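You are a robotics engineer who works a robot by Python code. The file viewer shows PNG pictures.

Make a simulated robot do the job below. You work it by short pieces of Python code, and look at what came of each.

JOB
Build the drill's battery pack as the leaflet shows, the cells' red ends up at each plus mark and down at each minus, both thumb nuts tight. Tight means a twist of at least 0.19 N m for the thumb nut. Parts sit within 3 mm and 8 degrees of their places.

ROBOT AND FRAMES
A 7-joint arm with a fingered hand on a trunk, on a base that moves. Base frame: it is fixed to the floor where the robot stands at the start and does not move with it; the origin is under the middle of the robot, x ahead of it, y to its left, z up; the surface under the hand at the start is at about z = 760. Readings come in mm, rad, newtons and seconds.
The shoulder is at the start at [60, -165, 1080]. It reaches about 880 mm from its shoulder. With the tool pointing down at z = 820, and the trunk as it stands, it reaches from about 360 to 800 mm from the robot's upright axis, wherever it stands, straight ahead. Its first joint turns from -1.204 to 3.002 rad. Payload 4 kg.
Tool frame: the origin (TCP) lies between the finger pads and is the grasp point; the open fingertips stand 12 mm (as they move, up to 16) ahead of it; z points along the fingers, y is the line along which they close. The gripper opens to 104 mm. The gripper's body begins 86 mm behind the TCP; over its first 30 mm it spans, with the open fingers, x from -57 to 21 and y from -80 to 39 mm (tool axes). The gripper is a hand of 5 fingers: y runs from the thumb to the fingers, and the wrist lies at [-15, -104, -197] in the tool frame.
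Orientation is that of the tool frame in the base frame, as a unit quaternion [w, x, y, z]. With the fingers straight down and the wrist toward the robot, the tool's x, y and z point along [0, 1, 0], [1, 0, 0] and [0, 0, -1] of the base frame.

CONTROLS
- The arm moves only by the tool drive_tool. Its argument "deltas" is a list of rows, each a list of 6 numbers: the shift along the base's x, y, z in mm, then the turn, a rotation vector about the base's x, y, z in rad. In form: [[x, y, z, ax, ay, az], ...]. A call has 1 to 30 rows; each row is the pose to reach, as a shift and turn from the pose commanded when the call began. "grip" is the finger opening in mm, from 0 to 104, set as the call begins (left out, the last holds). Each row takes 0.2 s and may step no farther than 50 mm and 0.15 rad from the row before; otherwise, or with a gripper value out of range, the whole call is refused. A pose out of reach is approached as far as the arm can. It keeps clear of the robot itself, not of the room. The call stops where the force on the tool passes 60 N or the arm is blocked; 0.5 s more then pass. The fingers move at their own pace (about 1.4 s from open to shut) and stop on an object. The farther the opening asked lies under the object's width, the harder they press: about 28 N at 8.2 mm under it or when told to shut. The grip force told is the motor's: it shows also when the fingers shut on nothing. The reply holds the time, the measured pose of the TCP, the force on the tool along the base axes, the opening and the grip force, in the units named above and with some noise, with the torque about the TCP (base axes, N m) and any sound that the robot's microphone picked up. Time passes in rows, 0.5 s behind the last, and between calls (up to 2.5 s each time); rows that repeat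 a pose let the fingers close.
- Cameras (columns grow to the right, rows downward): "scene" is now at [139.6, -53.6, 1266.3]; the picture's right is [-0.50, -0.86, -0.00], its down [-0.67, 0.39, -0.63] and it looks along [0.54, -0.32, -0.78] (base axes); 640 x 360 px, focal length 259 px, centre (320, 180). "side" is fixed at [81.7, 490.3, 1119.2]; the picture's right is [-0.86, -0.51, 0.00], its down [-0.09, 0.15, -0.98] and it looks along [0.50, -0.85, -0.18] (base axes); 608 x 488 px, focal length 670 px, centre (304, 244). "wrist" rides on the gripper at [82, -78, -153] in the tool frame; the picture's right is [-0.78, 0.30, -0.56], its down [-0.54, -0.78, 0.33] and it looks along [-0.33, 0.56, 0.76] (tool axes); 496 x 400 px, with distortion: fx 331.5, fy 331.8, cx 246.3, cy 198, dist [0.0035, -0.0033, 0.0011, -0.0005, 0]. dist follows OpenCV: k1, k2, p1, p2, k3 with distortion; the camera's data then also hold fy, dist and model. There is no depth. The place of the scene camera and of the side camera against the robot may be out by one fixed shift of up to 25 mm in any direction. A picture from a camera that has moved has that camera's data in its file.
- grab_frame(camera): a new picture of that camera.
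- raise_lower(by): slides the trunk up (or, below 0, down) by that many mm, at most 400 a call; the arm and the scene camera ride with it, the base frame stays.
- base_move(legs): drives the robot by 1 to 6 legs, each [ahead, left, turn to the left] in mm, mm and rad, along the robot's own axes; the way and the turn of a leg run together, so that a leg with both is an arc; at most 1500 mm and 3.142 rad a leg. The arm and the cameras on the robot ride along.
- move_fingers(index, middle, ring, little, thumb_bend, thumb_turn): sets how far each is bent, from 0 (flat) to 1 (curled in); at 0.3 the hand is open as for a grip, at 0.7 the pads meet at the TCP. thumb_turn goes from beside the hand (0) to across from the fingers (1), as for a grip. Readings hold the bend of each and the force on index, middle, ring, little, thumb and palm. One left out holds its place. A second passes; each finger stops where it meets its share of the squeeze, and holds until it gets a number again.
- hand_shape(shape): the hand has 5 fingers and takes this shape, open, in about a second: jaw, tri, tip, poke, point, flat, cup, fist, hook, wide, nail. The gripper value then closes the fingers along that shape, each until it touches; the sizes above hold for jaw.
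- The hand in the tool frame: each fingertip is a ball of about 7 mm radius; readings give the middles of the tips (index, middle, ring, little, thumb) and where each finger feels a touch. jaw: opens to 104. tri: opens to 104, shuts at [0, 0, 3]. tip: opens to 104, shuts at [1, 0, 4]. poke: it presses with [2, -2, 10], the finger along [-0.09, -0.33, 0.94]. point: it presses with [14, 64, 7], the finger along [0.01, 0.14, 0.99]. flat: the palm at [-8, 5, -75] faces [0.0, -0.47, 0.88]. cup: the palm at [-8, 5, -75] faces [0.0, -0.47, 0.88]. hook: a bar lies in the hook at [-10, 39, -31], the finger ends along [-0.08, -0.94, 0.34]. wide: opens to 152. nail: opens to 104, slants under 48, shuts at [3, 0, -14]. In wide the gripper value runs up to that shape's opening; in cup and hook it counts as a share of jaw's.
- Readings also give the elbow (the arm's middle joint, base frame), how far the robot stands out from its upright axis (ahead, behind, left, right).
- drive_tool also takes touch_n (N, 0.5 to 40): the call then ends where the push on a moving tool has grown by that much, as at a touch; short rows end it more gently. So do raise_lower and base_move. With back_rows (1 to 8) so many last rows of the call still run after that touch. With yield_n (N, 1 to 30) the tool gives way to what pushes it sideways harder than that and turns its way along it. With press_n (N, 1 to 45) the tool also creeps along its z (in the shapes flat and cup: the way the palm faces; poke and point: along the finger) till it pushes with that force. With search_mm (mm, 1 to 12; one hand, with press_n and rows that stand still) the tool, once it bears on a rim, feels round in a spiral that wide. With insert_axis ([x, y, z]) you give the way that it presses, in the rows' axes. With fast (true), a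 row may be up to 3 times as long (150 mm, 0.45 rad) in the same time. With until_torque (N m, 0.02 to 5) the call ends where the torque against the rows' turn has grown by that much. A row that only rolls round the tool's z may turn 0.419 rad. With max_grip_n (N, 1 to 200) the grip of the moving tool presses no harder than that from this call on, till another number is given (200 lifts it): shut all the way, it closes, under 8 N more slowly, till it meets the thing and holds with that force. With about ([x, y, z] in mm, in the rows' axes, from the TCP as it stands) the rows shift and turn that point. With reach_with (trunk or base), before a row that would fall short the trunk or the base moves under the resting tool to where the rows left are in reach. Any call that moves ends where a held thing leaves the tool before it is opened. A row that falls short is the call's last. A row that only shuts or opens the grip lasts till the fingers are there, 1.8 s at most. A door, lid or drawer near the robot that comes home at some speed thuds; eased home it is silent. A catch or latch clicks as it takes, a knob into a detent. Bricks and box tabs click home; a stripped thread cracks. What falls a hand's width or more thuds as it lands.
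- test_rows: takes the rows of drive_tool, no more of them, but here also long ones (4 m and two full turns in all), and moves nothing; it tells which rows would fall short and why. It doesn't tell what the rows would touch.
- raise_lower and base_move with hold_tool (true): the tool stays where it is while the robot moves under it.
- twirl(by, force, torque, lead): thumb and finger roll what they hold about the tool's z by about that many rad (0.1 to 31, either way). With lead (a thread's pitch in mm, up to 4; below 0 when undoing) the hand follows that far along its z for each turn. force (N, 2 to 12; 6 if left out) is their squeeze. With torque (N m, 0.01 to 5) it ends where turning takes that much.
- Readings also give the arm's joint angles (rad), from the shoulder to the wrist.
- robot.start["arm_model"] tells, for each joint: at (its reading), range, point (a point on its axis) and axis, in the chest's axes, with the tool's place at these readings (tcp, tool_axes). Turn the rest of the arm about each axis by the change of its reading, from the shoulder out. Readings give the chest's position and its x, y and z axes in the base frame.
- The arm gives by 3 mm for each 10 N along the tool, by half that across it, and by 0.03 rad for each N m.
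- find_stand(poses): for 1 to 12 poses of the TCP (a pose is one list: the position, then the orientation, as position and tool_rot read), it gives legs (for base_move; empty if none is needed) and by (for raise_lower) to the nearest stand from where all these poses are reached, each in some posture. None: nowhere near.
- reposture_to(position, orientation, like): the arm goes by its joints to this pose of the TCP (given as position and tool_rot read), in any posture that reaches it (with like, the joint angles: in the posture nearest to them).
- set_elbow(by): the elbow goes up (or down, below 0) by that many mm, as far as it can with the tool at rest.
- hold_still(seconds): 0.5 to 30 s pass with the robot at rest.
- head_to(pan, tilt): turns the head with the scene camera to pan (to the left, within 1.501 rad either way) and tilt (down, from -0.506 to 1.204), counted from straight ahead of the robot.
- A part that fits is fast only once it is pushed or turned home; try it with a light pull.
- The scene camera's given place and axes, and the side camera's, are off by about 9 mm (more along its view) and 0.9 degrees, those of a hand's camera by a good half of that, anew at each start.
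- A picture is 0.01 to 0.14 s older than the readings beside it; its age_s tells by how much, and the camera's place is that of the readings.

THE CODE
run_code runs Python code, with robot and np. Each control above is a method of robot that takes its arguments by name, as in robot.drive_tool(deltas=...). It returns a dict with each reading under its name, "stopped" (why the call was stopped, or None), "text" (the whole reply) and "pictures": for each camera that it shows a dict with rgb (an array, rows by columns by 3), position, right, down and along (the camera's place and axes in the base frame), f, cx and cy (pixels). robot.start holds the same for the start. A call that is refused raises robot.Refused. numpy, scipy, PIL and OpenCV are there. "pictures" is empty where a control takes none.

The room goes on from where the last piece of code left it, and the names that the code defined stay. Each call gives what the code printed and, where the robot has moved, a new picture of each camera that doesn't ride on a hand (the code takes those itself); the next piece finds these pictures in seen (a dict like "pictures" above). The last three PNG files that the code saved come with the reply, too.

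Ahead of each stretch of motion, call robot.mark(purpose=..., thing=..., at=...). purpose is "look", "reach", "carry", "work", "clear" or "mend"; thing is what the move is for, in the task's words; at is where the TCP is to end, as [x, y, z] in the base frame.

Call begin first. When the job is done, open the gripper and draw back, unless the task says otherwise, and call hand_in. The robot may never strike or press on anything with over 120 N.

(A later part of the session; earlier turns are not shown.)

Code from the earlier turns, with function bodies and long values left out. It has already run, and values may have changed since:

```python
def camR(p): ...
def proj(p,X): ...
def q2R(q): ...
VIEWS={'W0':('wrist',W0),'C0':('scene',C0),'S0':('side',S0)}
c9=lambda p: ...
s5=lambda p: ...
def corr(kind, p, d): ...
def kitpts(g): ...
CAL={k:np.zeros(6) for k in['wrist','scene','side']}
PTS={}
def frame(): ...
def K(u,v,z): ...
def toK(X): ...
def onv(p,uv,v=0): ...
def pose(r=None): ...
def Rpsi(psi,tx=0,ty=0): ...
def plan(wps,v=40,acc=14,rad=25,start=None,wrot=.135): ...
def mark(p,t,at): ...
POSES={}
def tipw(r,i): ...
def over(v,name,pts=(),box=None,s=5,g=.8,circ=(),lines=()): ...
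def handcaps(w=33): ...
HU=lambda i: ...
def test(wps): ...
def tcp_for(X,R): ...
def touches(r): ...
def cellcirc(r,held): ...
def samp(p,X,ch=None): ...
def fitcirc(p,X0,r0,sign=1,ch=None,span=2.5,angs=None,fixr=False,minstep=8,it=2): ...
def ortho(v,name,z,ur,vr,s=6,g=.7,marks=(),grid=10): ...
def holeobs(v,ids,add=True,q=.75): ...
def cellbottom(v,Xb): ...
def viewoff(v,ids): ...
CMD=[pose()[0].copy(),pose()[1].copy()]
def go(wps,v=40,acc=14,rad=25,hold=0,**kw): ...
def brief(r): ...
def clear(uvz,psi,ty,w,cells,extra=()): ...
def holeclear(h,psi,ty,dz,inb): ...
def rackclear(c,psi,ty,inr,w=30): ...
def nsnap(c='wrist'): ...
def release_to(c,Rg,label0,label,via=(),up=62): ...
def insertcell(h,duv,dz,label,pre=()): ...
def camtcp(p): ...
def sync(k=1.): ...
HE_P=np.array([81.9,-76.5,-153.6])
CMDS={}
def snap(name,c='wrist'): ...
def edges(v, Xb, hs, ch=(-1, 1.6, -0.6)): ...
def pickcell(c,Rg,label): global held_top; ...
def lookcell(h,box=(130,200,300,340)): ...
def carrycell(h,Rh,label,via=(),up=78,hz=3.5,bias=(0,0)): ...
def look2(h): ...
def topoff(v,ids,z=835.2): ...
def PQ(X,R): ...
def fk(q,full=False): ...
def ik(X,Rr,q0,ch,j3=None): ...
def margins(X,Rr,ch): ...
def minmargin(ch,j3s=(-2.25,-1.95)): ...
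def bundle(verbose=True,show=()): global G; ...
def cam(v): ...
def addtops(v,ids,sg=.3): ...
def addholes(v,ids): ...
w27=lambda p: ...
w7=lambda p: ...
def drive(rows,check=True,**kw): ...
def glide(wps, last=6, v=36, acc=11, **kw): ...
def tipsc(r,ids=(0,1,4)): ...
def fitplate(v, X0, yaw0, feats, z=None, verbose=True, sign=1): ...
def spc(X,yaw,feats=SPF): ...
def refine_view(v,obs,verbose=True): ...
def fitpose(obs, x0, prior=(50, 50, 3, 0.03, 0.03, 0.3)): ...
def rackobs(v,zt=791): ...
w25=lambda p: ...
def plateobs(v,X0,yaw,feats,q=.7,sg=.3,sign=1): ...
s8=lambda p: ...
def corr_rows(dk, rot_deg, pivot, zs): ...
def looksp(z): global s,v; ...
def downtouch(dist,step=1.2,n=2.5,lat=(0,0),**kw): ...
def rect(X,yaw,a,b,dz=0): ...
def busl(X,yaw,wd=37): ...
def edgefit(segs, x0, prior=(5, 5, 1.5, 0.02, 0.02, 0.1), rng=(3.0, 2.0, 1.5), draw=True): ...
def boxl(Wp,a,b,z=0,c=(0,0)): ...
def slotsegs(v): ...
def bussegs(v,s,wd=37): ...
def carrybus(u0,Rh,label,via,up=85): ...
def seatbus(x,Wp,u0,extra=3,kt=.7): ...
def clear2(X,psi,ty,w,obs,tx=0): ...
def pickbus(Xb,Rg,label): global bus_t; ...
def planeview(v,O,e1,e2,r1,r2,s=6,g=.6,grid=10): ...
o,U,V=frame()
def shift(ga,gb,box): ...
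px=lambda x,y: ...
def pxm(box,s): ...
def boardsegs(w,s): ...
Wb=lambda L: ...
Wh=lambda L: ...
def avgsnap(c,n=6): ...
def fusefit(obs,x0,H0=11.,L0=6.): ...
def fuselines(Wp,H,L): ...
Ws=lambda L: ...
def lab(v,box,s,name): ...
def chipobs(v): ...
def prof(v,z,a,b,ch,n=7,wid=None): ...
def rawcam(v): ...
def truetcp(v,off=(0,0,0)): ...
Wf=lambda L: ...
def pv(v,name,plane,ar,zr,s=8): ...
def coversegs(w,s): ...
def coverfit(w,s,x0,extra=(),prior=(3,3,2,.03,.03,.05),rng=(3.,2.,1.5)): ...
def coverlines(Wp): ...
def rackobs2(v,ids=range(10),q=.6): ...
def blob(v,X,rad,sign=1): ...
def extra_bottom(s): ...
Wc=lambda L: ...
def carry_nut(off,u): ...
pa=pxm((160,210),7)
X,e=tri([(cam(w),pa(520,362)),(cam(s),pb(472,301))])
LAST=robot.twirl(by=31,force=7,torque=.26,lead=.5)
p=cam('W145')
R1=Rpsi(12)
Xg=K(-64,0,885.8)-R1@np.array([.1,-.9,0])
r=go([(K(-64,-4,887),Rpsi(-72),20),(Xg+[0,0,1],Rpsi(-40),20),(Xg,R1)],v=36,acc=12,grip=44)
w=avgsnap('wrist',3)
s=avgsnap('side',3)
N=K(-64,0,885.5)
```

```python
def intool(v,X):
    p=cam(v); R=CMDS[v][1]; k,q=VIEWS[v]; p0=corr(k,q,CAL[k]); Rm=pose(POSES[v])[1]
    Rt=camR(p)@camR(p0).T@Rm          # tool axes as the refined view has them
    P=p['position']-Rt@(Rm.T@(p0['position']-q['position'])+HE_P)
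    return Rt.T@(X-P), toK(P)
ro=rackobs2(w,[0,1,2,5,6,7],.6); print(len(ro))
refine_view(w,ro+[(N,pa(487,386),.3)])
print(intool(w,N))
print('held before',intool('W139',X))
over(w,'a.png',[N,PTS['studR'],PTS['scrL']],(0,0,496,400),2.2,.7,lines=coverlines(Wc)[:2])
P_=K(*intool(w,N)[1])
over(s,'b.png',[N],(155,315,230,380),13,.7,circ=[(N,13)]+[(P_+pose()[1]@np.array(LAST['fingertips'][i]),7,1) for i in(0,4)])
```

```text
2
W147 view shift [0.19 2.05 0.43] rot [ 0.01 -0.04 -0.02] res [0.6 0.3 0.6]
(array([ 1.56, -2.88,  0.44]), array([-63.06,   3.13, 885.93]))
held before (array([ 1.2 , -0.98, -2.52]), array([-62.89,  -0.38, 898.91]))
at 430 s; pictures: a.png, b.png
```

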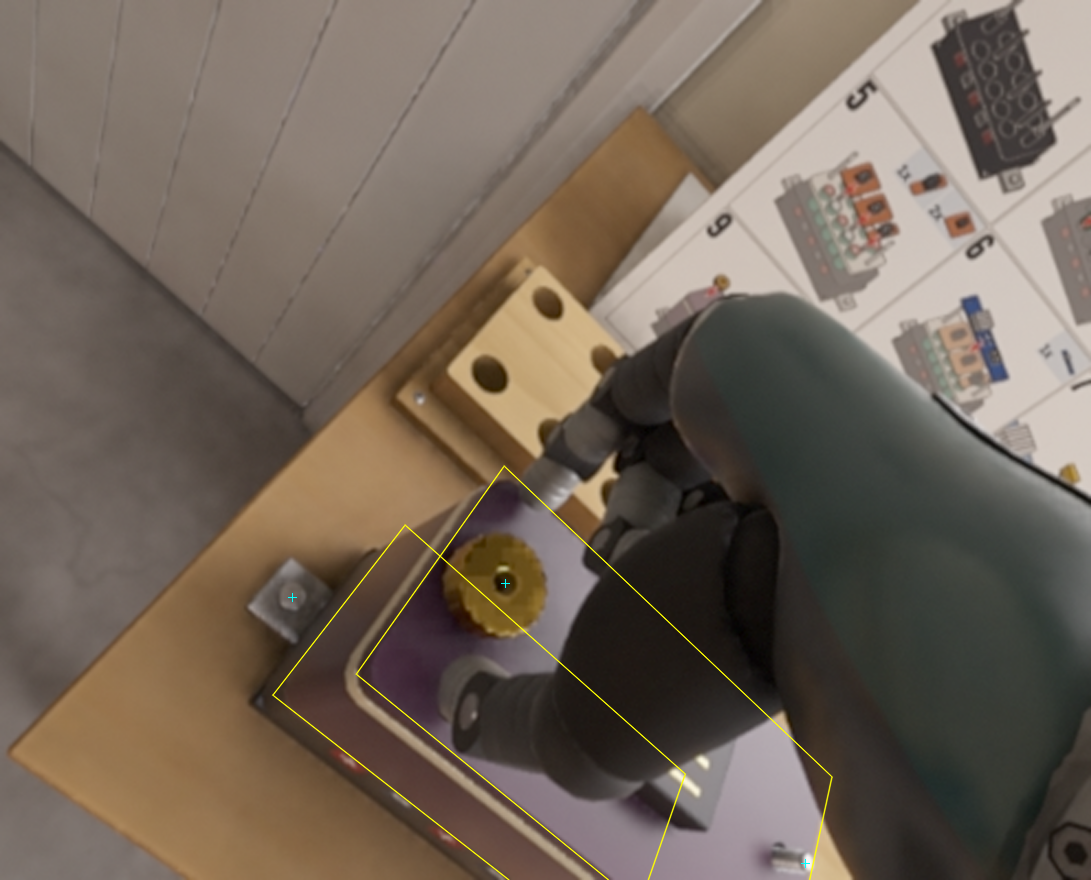

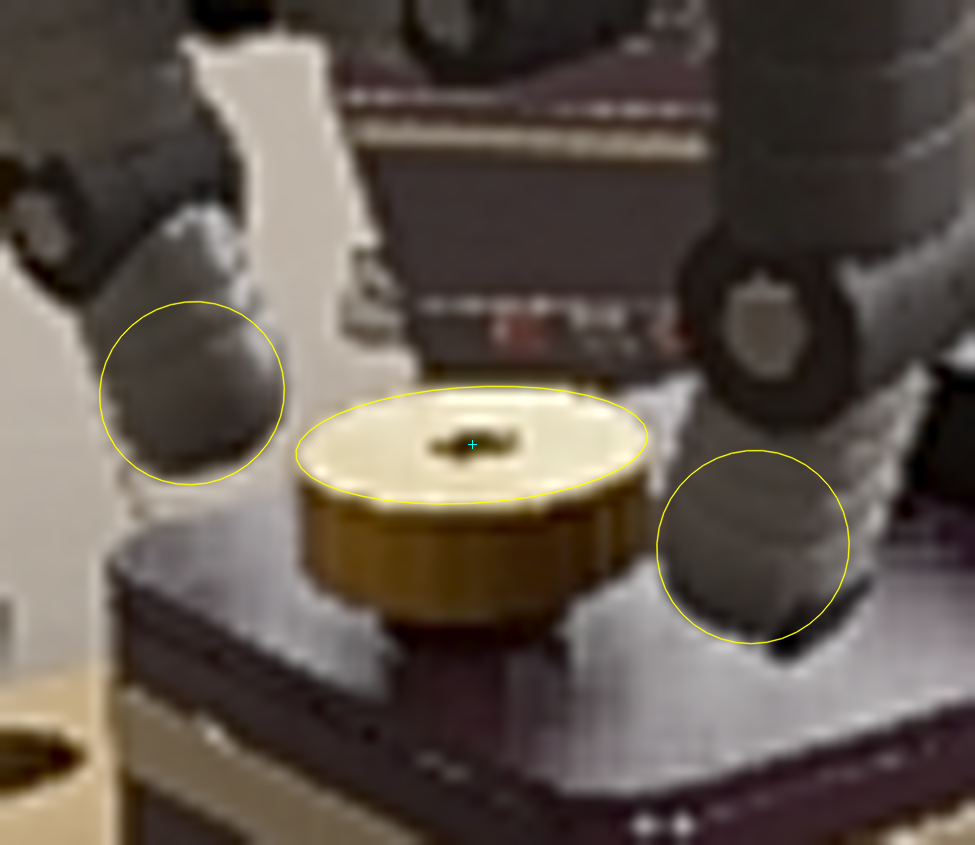

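```python
d=CMD[1]@np.array([.9,-2.0,1.2])
r=drive([np.r_[d*f,0,0,0] for f in(.6,1)])
r=drive([[0]*6],grip=0,max_grip_n=26); print(r['fingertips'],touches(r),r['moment'])
m0=np.array(r['moment'])
def twist(ang=.6,step=.025,tq=.25):
    piv=CMD[0]+CMD[1]@np.array([.5,-.9,0]); n=int(round(ang/step))
    rows=corr=[corr_rows((0,0,0),(0,0,-np.degrees(step*(i+1))),piv,[0])[0] for i in range(n)]
    r=drive(rows,until_torque=tq); print('moment',r['moment'],r['fingertips'][0],r['fingertips'][4],touches(r)); return r
mark('work','thumb nut',CMD[0])
w0=avgsnap('wrist',3)
r=twist()
w=avgsnap('wrist',3); s=avgsnap('side',3); print(w0,w,s)
over(w0,'c.png',[],(160,210,300,330),7,.7)
over(w,'a.png',[],(160,210,300,330),7,.7)
over(s,'b.png',[N],(155,315,230,380),13,.7,circ=[(N,13)])
```

```text
t 430.7 K [-63.89   0.62 885.1 ] psi 11.8 tilt [-0.12 -0.2 ] F [ 0.06 -0.19  0.4 ] w 45.0 g 0.1 ff [0.1, 0.0, 0.0, 0.0, 0.0, 0.1]
    meas-cmd (u,v,z) [0.66 1.86 0.5 ] rot [ 0.17  0.15 -0.19]
t 432.7 K [-64.14   1.06 884.9 ] psi 11.8 tilt [-0.21 -0.14] F [-0.02  0.73  0.  ] w 15.9 g 26.2 ff [24.8, 0.0, 0.0, 0.0, 24.5, 0.0]
    mean force: [0.25, -0.07, 0.07]
    touch: [[-0.5, 11.2, 4.3], -, -, -, [0.1, -13.4, 3.3]]
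    meas-cmd (u,v,z) [0.41 2.3  0.3 ] rot [ 0.25  0.07 -0.19]
[[0.8, 14.7, 3.9], [-8.0, -4.0, -52.1], [-24.4, -7.6, -59.8], [-34.7, -7.8, -65.9], [-0.2, -17.2, 2.4]] [array([-0.5, 11.2,  4.3]), array([  0.1, -13.4,   3.3])] [0.01, -0.02, 0.01]
t 437.8 K [-63.36   0.26 884.2 ] psi -6.2 tilt [-0.32 -0.03] F [ 0.38 -0.19  0.2 ] w 15.8 g 25.7 ff [26.6, 0.0, 0.0, 0.0, 27.0, 0.1]
    touch: [[-0.2, 10.3, 5.2], -, -, -, [1.6, -12.1, 3.2]]
    stopped in row 14: the torque grew by the amount asked; the commanded pose is now the measured one
    meas-cmd (u,v,z) [0. 0. 0.] rot [0. 0. 0.]
moment [0.0, 0.02, 0.26] [0.2, 14.1, 3.8] [0.1, -18.0, 2.7] [array([-0.2, 10.3,  5.2]), array([  1.6, -12.1,   3.2])]
W149 W150 S151
at 438 s; pictures: scene, side, c.png, a.png, b.png
```

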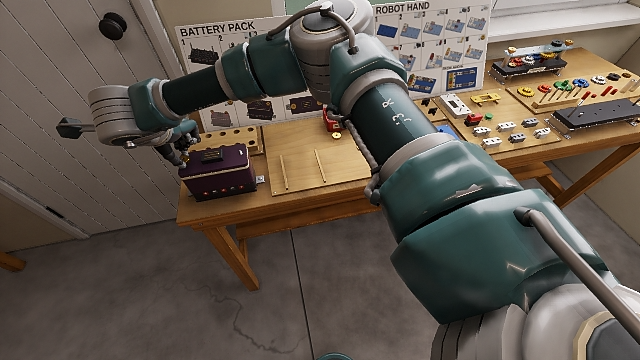

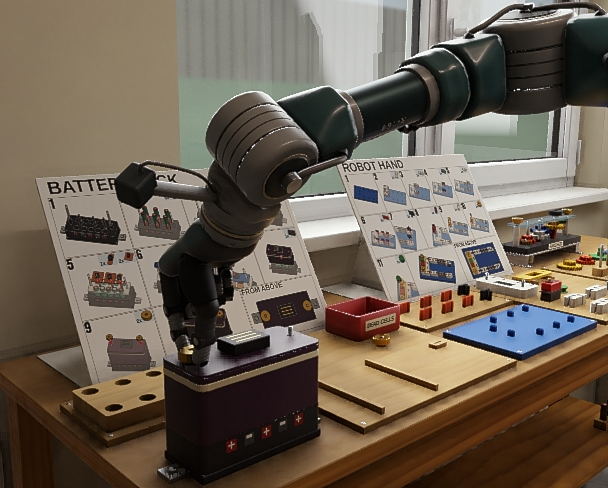

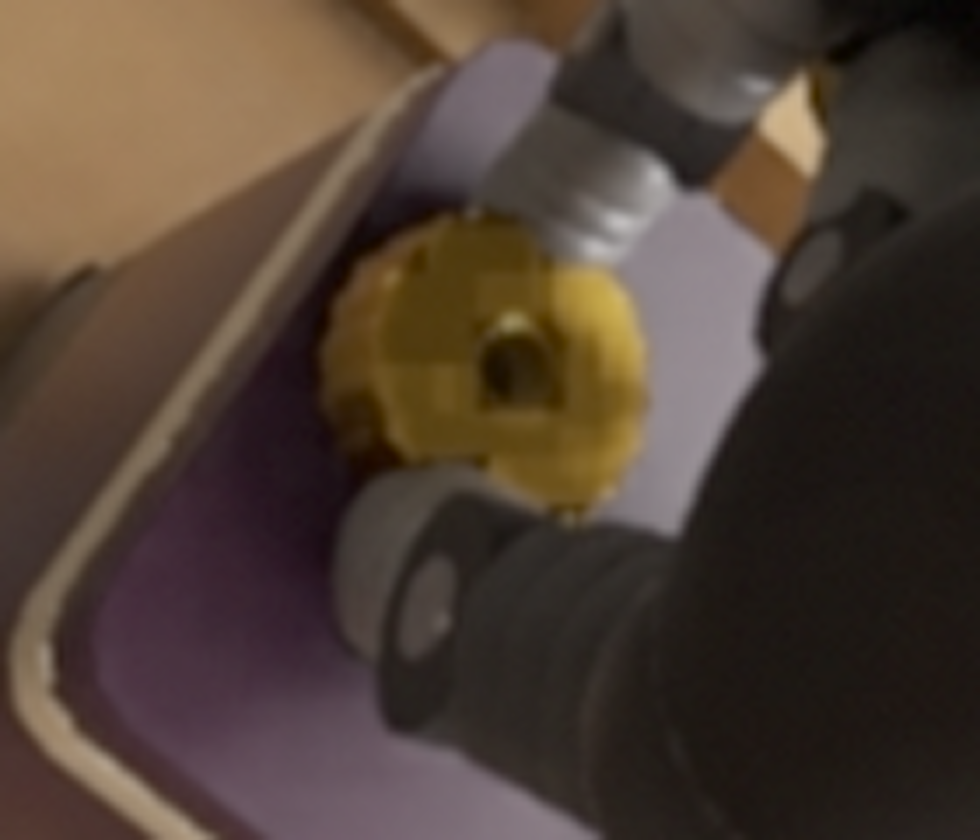

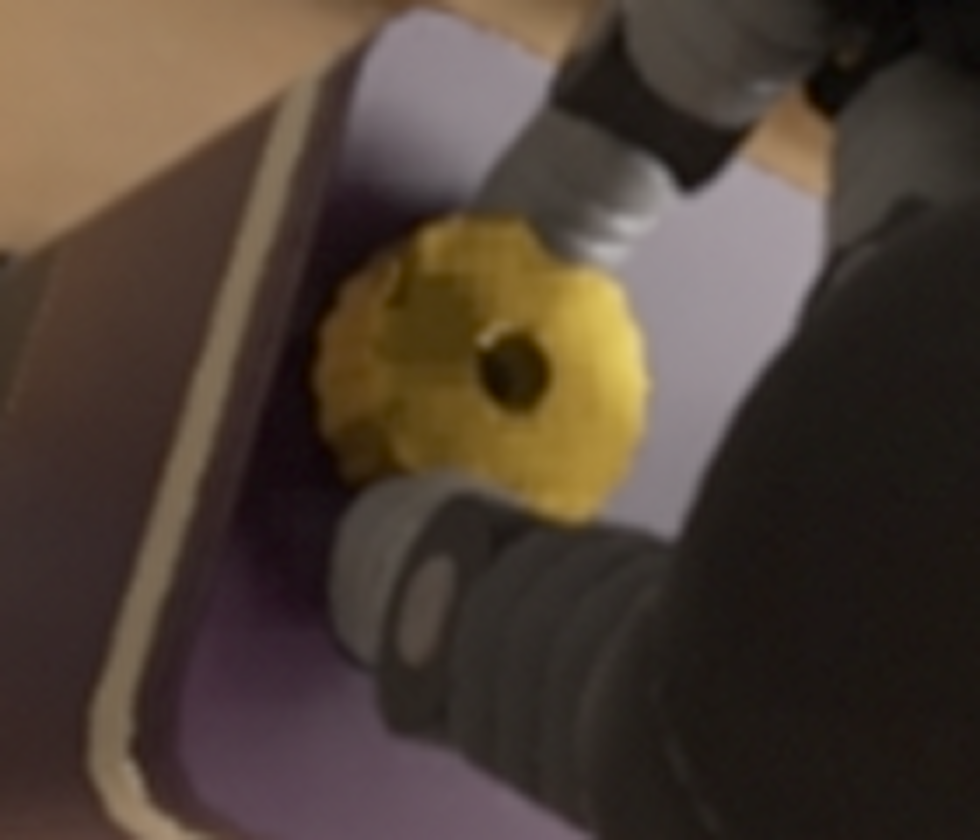

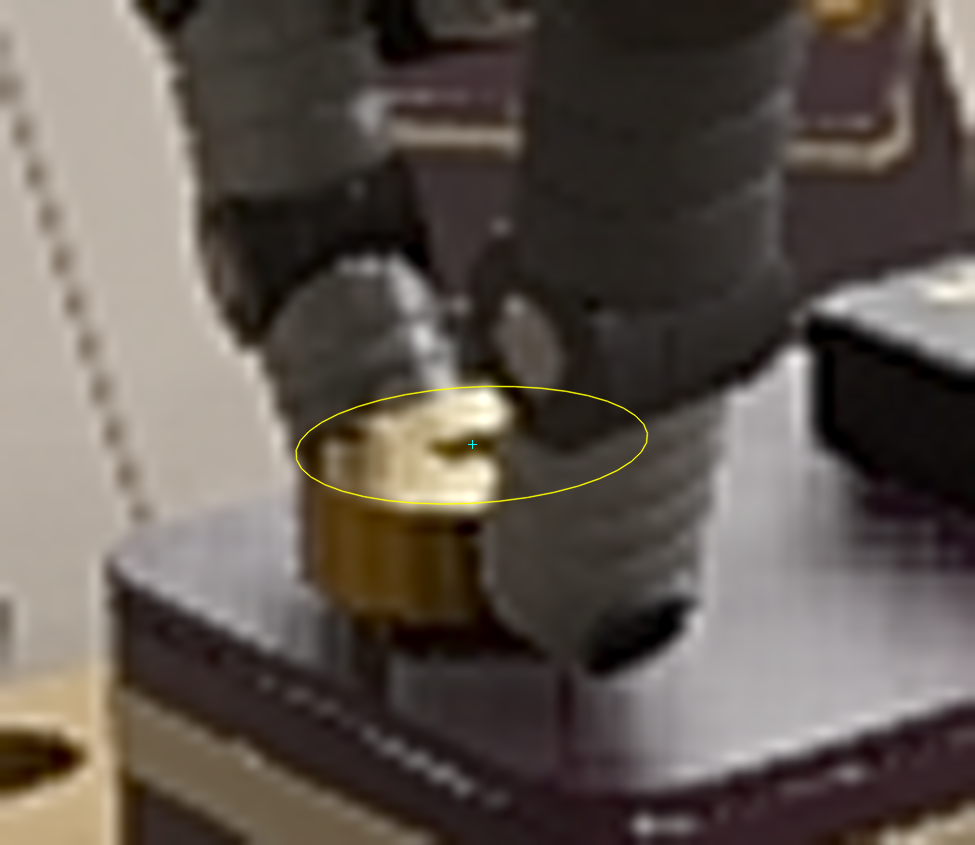

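```python
over('S151','a.png',[PTS['nutB']],(315,285,415,355),11,.7)
ps=pxm((315,285),11)
p=cam('S151')
best=[]
for v in VIEWS:
    if v[0]!='W' or v=='W145': continue
    q=cam(v); Xb=K(340,140,795); uv=proj(q,Xb)[0]
    if 20<uv[0]<476 and 20<uv[1]<380:
        c=np.asarray(q['rgb'])[int(uv[1])-4:int(uv[1])+5,int(uv[0])-4:int(uv[0])+5].mean((0,1))
        if c[0]>1.6*c[1] and c[0]>70: best.append((round(np.linalg.norm(Xb-q['position'])),v))
print(sorted(best))
for psi in(-90,-80,-70):
    Rb=Rpsi(psi); print(psi,test([(K(-64,0,915),Rpsi(-6)),(K(150,40,915),Rpsi(psi/2)),(K(330,100,850),Rb),(K(335,103,783),Rb)]))
v=sorted(best)[0][1]; ortho(v,'b.png',800,(280,420),(70,220),6,marks=[toK(PTS['nutB'])]);
```

```text
[(228, 'W107'), (242, 'W105'), (276, 'W62')]
-90 every row is in reach
-80 every row is in reach
-70 every row is in reach
at 438 s; pictures: scene, side, a.png, b.png
```

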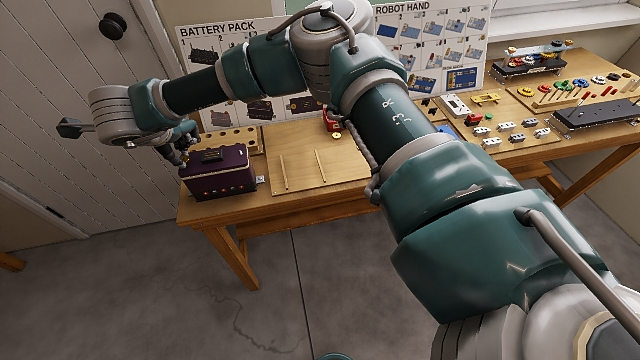

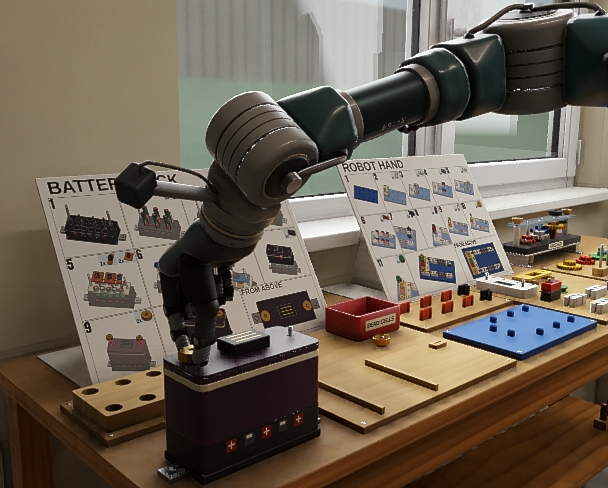

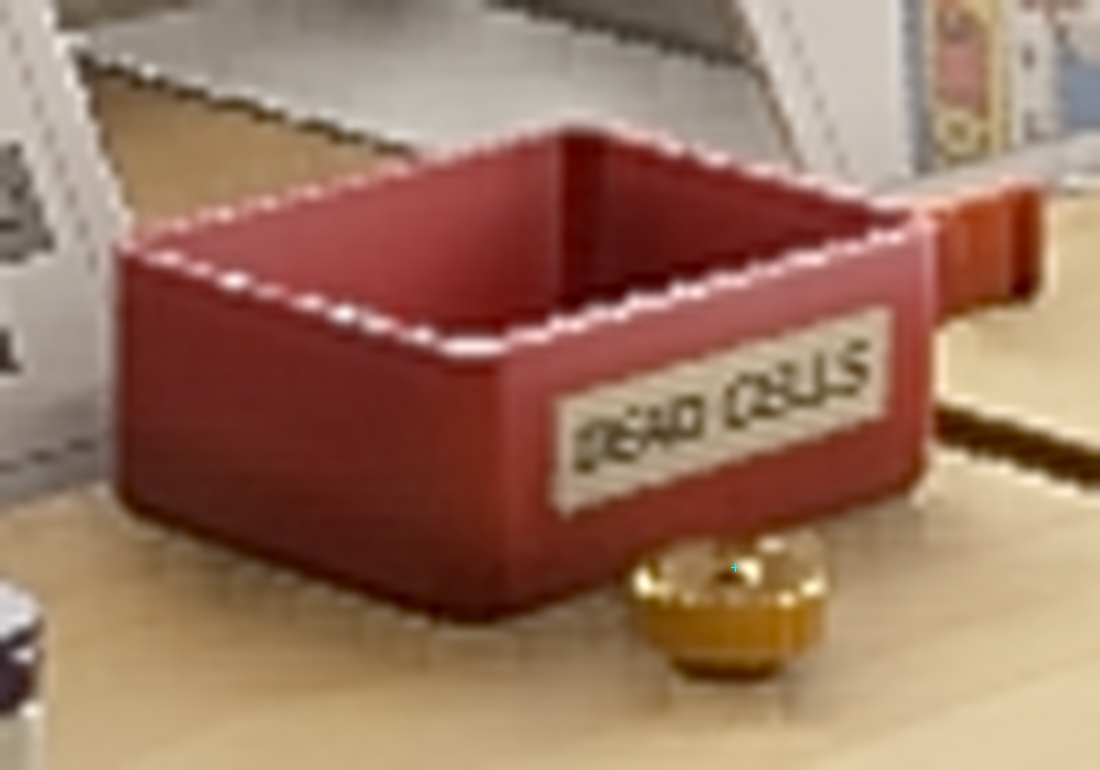

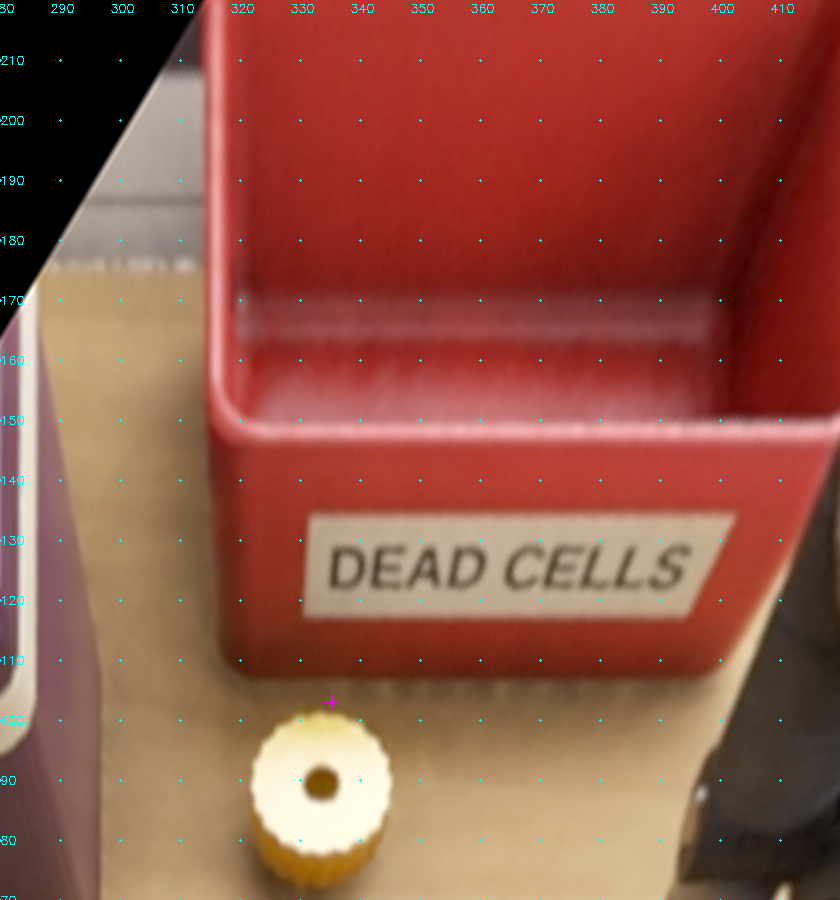

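```python
mark('clear','thumb nut',CMD[0]+[0,0,28])
r=drive([[0]*6],grip=44); print(touches(r),r['moment'])
Rb=Rpsi(-72); NB=K(335.2,102.9,783.6); Xg=NB-Rb@np.array([.5,-.9,-.8]); Xh=Xg+[0,0,24]
mark('reach','thumb nut',Xg)
r=glide([(CMD[0]+[0,0,30],CMD[1],18),(K(120,35,915),Rpsi(-35),80),(Xh+[0,0,32]-U*10-V*4,Rb,30),(Xh,Rb)],last=4,v=44,acc=13)
w=avgsnap('wrist',3); s=avgsnap('side',3); print(w,s)
f=fitcirc(cam(w),NB,3.15,span=3); print(toK(f[0]),f[1:],intool(w,f[0]))
over(w,'a.png',[NB],(0,0,496,400),2.2,.8,circ=[(NB,13)])
over(s,'b.png',[NB],(330,270,430,355),10,.7,circ=[(NB,13)]+[(K(*intool(w,NB)[1])+pose()[1]@np.array(LAST['fingertips'][i]),7,1) for i in(0,4)])
over(s,'c.png',[N],(155,315,230,380),13,.7,circ=[(N,13)])
```

```text
t 439.5 K [-63.17   0.32 883.7 ] psi -6.7 tilt [-0.32 -0.03] F [ 0.16  0.47 -0.1 ] w 44.6 g 0.0 ff [0.0, 0.0, 0.1, 0.0, 0.1, 0.1]
    mean force: [-0.05, -0.17, 0.27]
    meas-cmd (u,v,z) [ 0.19  0.06 -0.5 ] rot [ 0.    0.   -0.51]
[] [0.03, 0.02, 0.0]
t 443.4 K [336.59 102.75 808.3 ] psi -72.2 tilt [ 0.36 -0.  ] F [-0.13 -0.25  0.4 ] w 44.6 g 0.1 ff [0.0, 0.0, 0.0, 0.0, 0.0, 0.0]
    meas-cmd (u,v,z) [0.38 0.05 1.5 ] rot [-0.34  0.11 -0.23]
W152 S153
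[334.52 102.95 783.6 ] (np.float64(3.430500749719418), 1.0) (array([ 0.65, -2.14, 23.83]), array([336.6 , 102.99, 807.44]))
at 443 s; pictures: scene, side, a.png, b.png, c.png
```

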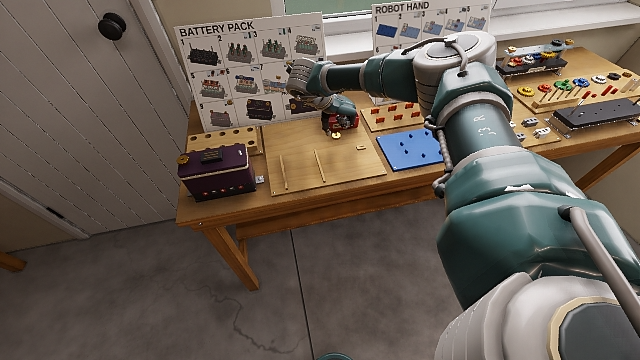

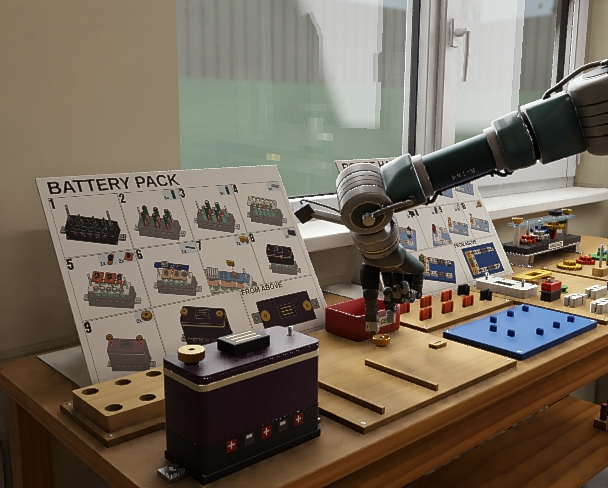

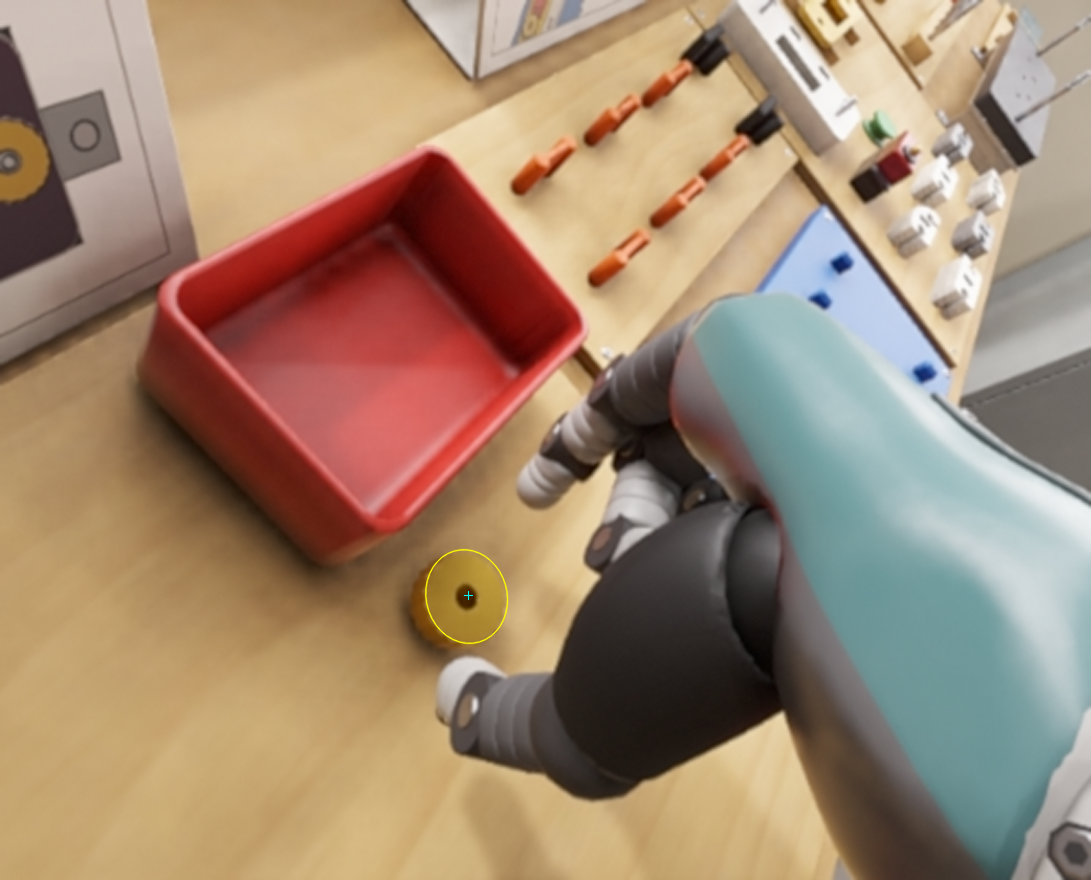

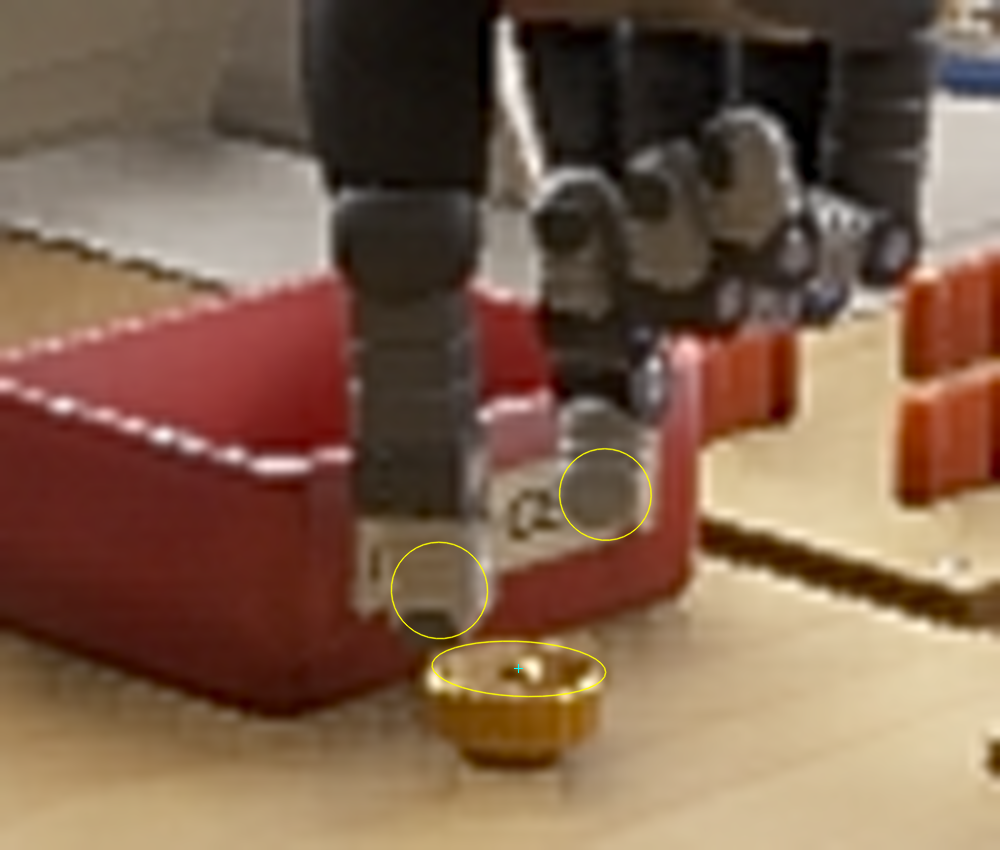

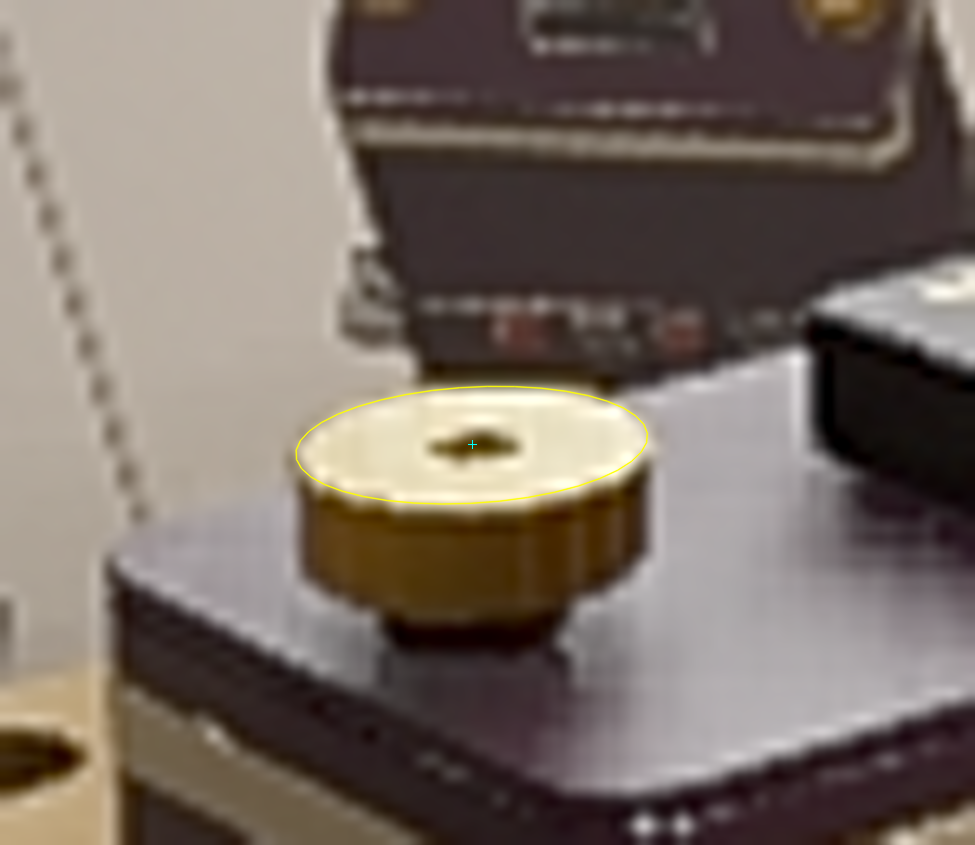

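```python
d=CMD[1]@np.array([0,-1.2,0]); dz=24.8
r=drive([np.r_[d*min(1,f*2)-[0,0,dz*f],0,0,0] for f in(.12,.35,.62,.83,.96,1)])
r=drive([[0]*6],grip=0,max_grip_n=10); print(r['fingertips'],touches(r))
w=avgsnap('wrist',2); s=avgsnap('side',3); print(w,s)
f=fitcirc(cam(w),NB,3.3,span=3); print(None if f is None else (toK(f[0]),f[1:],intool(w,f[0])))
over(w,'a.png',[NB],(160,210,300,330),7,.8,circ=[(NB,13)])
over(s,'b.png',[NB],(350,305,410,355),16,.7,circ=[(NB,13)])
```

```text
t 444.8 K [336.16 103.77 782.9 ] psi -72.2 tilt [ 0.36 -0.  ] F [ 0.59 -0.86  0.  ] w 44.6 g 0.1 ff [0.0, 0.1, 0.0, 0.0, 0.0, 0.1]
    meas-cmd (u,v,z) [1.09 1.44 0.9 ] rot [-0.34  0.11 -0.23]
t 446.7 K [335.88 103.68 782.6 ] psi -72.2 tilt [ 0.36 -0.  ] F [-0.63  0.01 -0.5 ] w 18.6 g 9.9 ff [8.7, 0.0, 0.0, 0.0, 8.7, 0.1]
    mean force: [0.01, -0.16, 0.03]
    touch: [[0.0, 8.9, 3.9], -, -, -, [1.0, -15.5, 3.0]]
    meas-cmd (u,v,z) [0.81 1.35 0.6 ] rot [-0.34  0.11 -0.23]
[[0.0, 13.8, 3.6], [-9.2, -2.3, -53.2], [-25.3, -7.3, -61.6], [-36.0, -7.5, -66.7], [0.0, -20.7, 2.7]] [array([0. , 8.9, 3.9]), array([  1. , -15.5,   3. ])]
W154 S155
(array([332.87, 101.82, 783.6 ]), (np.float64(3.4071684205883166), 0.9027777777777778), (array([-0.23, -2.9 , -1.14]), array([335.57, 102.93, 782.48])))
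at 447 s; pictures: scene, side, a.png, b.png
```

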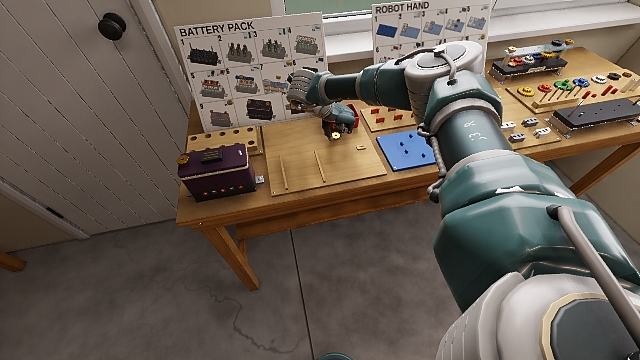

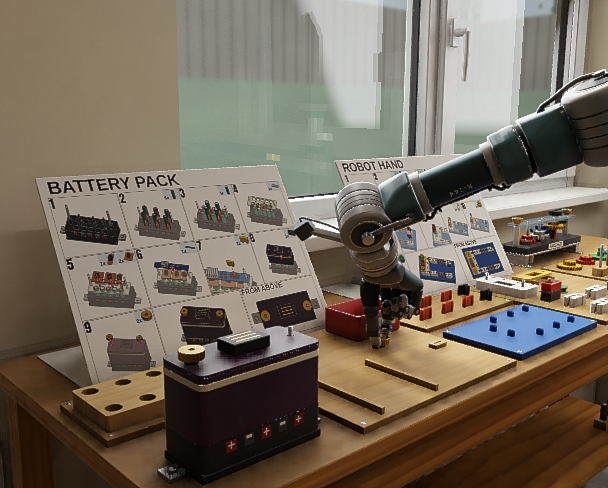

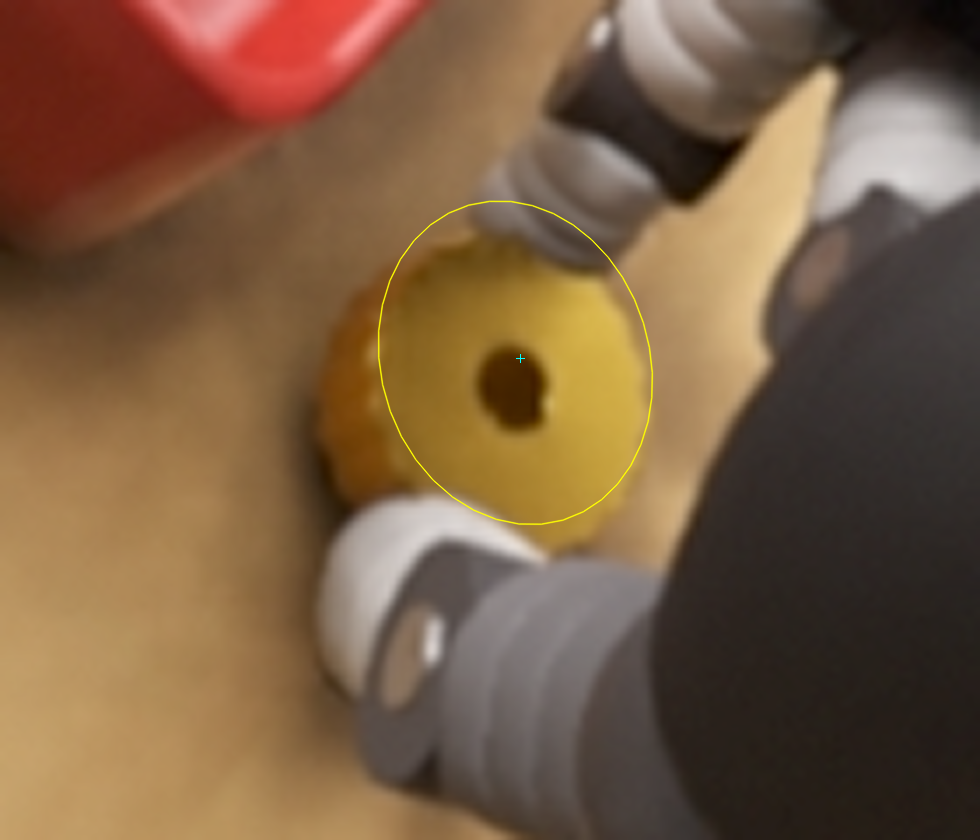

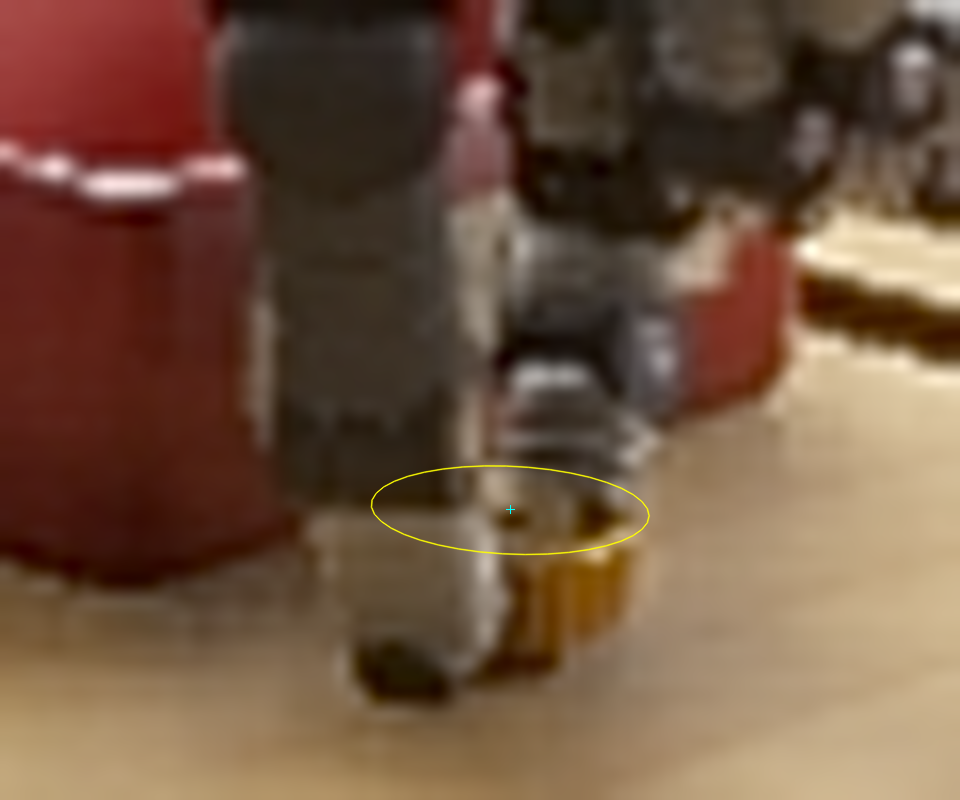

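```python
R2=Rpsi(8); nt=CMD[1].T@(K(333.0,101.8,783.5)-CMD[0]); print(nt)
Xh=K(64,0,899.8)-R2@nt; mark('carry','thumb nut',Xh-[0,0,11]); P0=CMD[0].copy()
rows=[np.array([0,0,z,0,0,0.]) for z in(2,8)]
w_=plan([(P0+[0,0,55]-U*6-V*6,CMD[1],30),(K(180,40,912),Rpsi(-25),70),(Xh+[0,0,16],R2,14),(Xh+[0,0,5],R2)],v=42,acc=13,start=(P0+[0,0,8],CMD[1]))
rows+=[q+[0,0,8,0,0,0] for q in w_]; rows+=[rows[-1]-[0,0,5*f,0,0,0] for f in(.42,.75,.95,1)]
print([tuple(int(round(c)) for c in toK(P0+q[:3])) for q in rows])
r=drive(rows); print(touches(r))
w=avgsnap('wrist',3); s=avgsnap('side',4); print(w,s)
N2=K(64,0,899.8)
over(w,'a.png',[N2,PTS['studR']],(160,210,300,330),7,.8,circ=[(N2,13)])
over(s,'b.png',[N2,PTS['studR']],(262,292,322,349),16,.7,circ=[(N2,13)])
over(w,'c.png',[N],(0,0,496,400),2,.7)
```

```text
[ 0.13 -2.13 -1.5 ]
[(335, 102, 784), (335, 102, 790), (334, 101, 799), (330, 98, 820), (314, 90, 845), (289, 81, 857), (265, 72, 869), (241, 63, 881), (217, 54, 894), (192, 45, 904), (166, 36, 911), (140, 27, 913), (113, 18, 913), (90, 11, 914), (73, 5, 914), (64, 2, 908), (64, 2, 903), (64, 2, 901), (64, 2, 900), (64, 2, 899), (64, 2, 898)]
t 451.5 K [ 63.53   3.17 898.1 ] psi 7.7 tilt [-0.13  0.22] F [ 0.57 -0.13  0.  ] w 18.6 g 10.0 ff [8.7, 0.0, 0.0, 0.0, 8.5, 0.1]
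    touch: [[0.5, 8.7, 3.9], -, -, -, [1.4, -14.4, 2.9]]
    meas-cmd (u,v,z) [-0.31  1.04 -0.2 ] rot [ 0.06 -0.25 -0.33]
[array([0.5, 8.7, 3.9]), array([  1.4, -14.4,   2.9])]
W156 S157
at 451 s; pictures: scene, side, a.png, b.png, c.png
```

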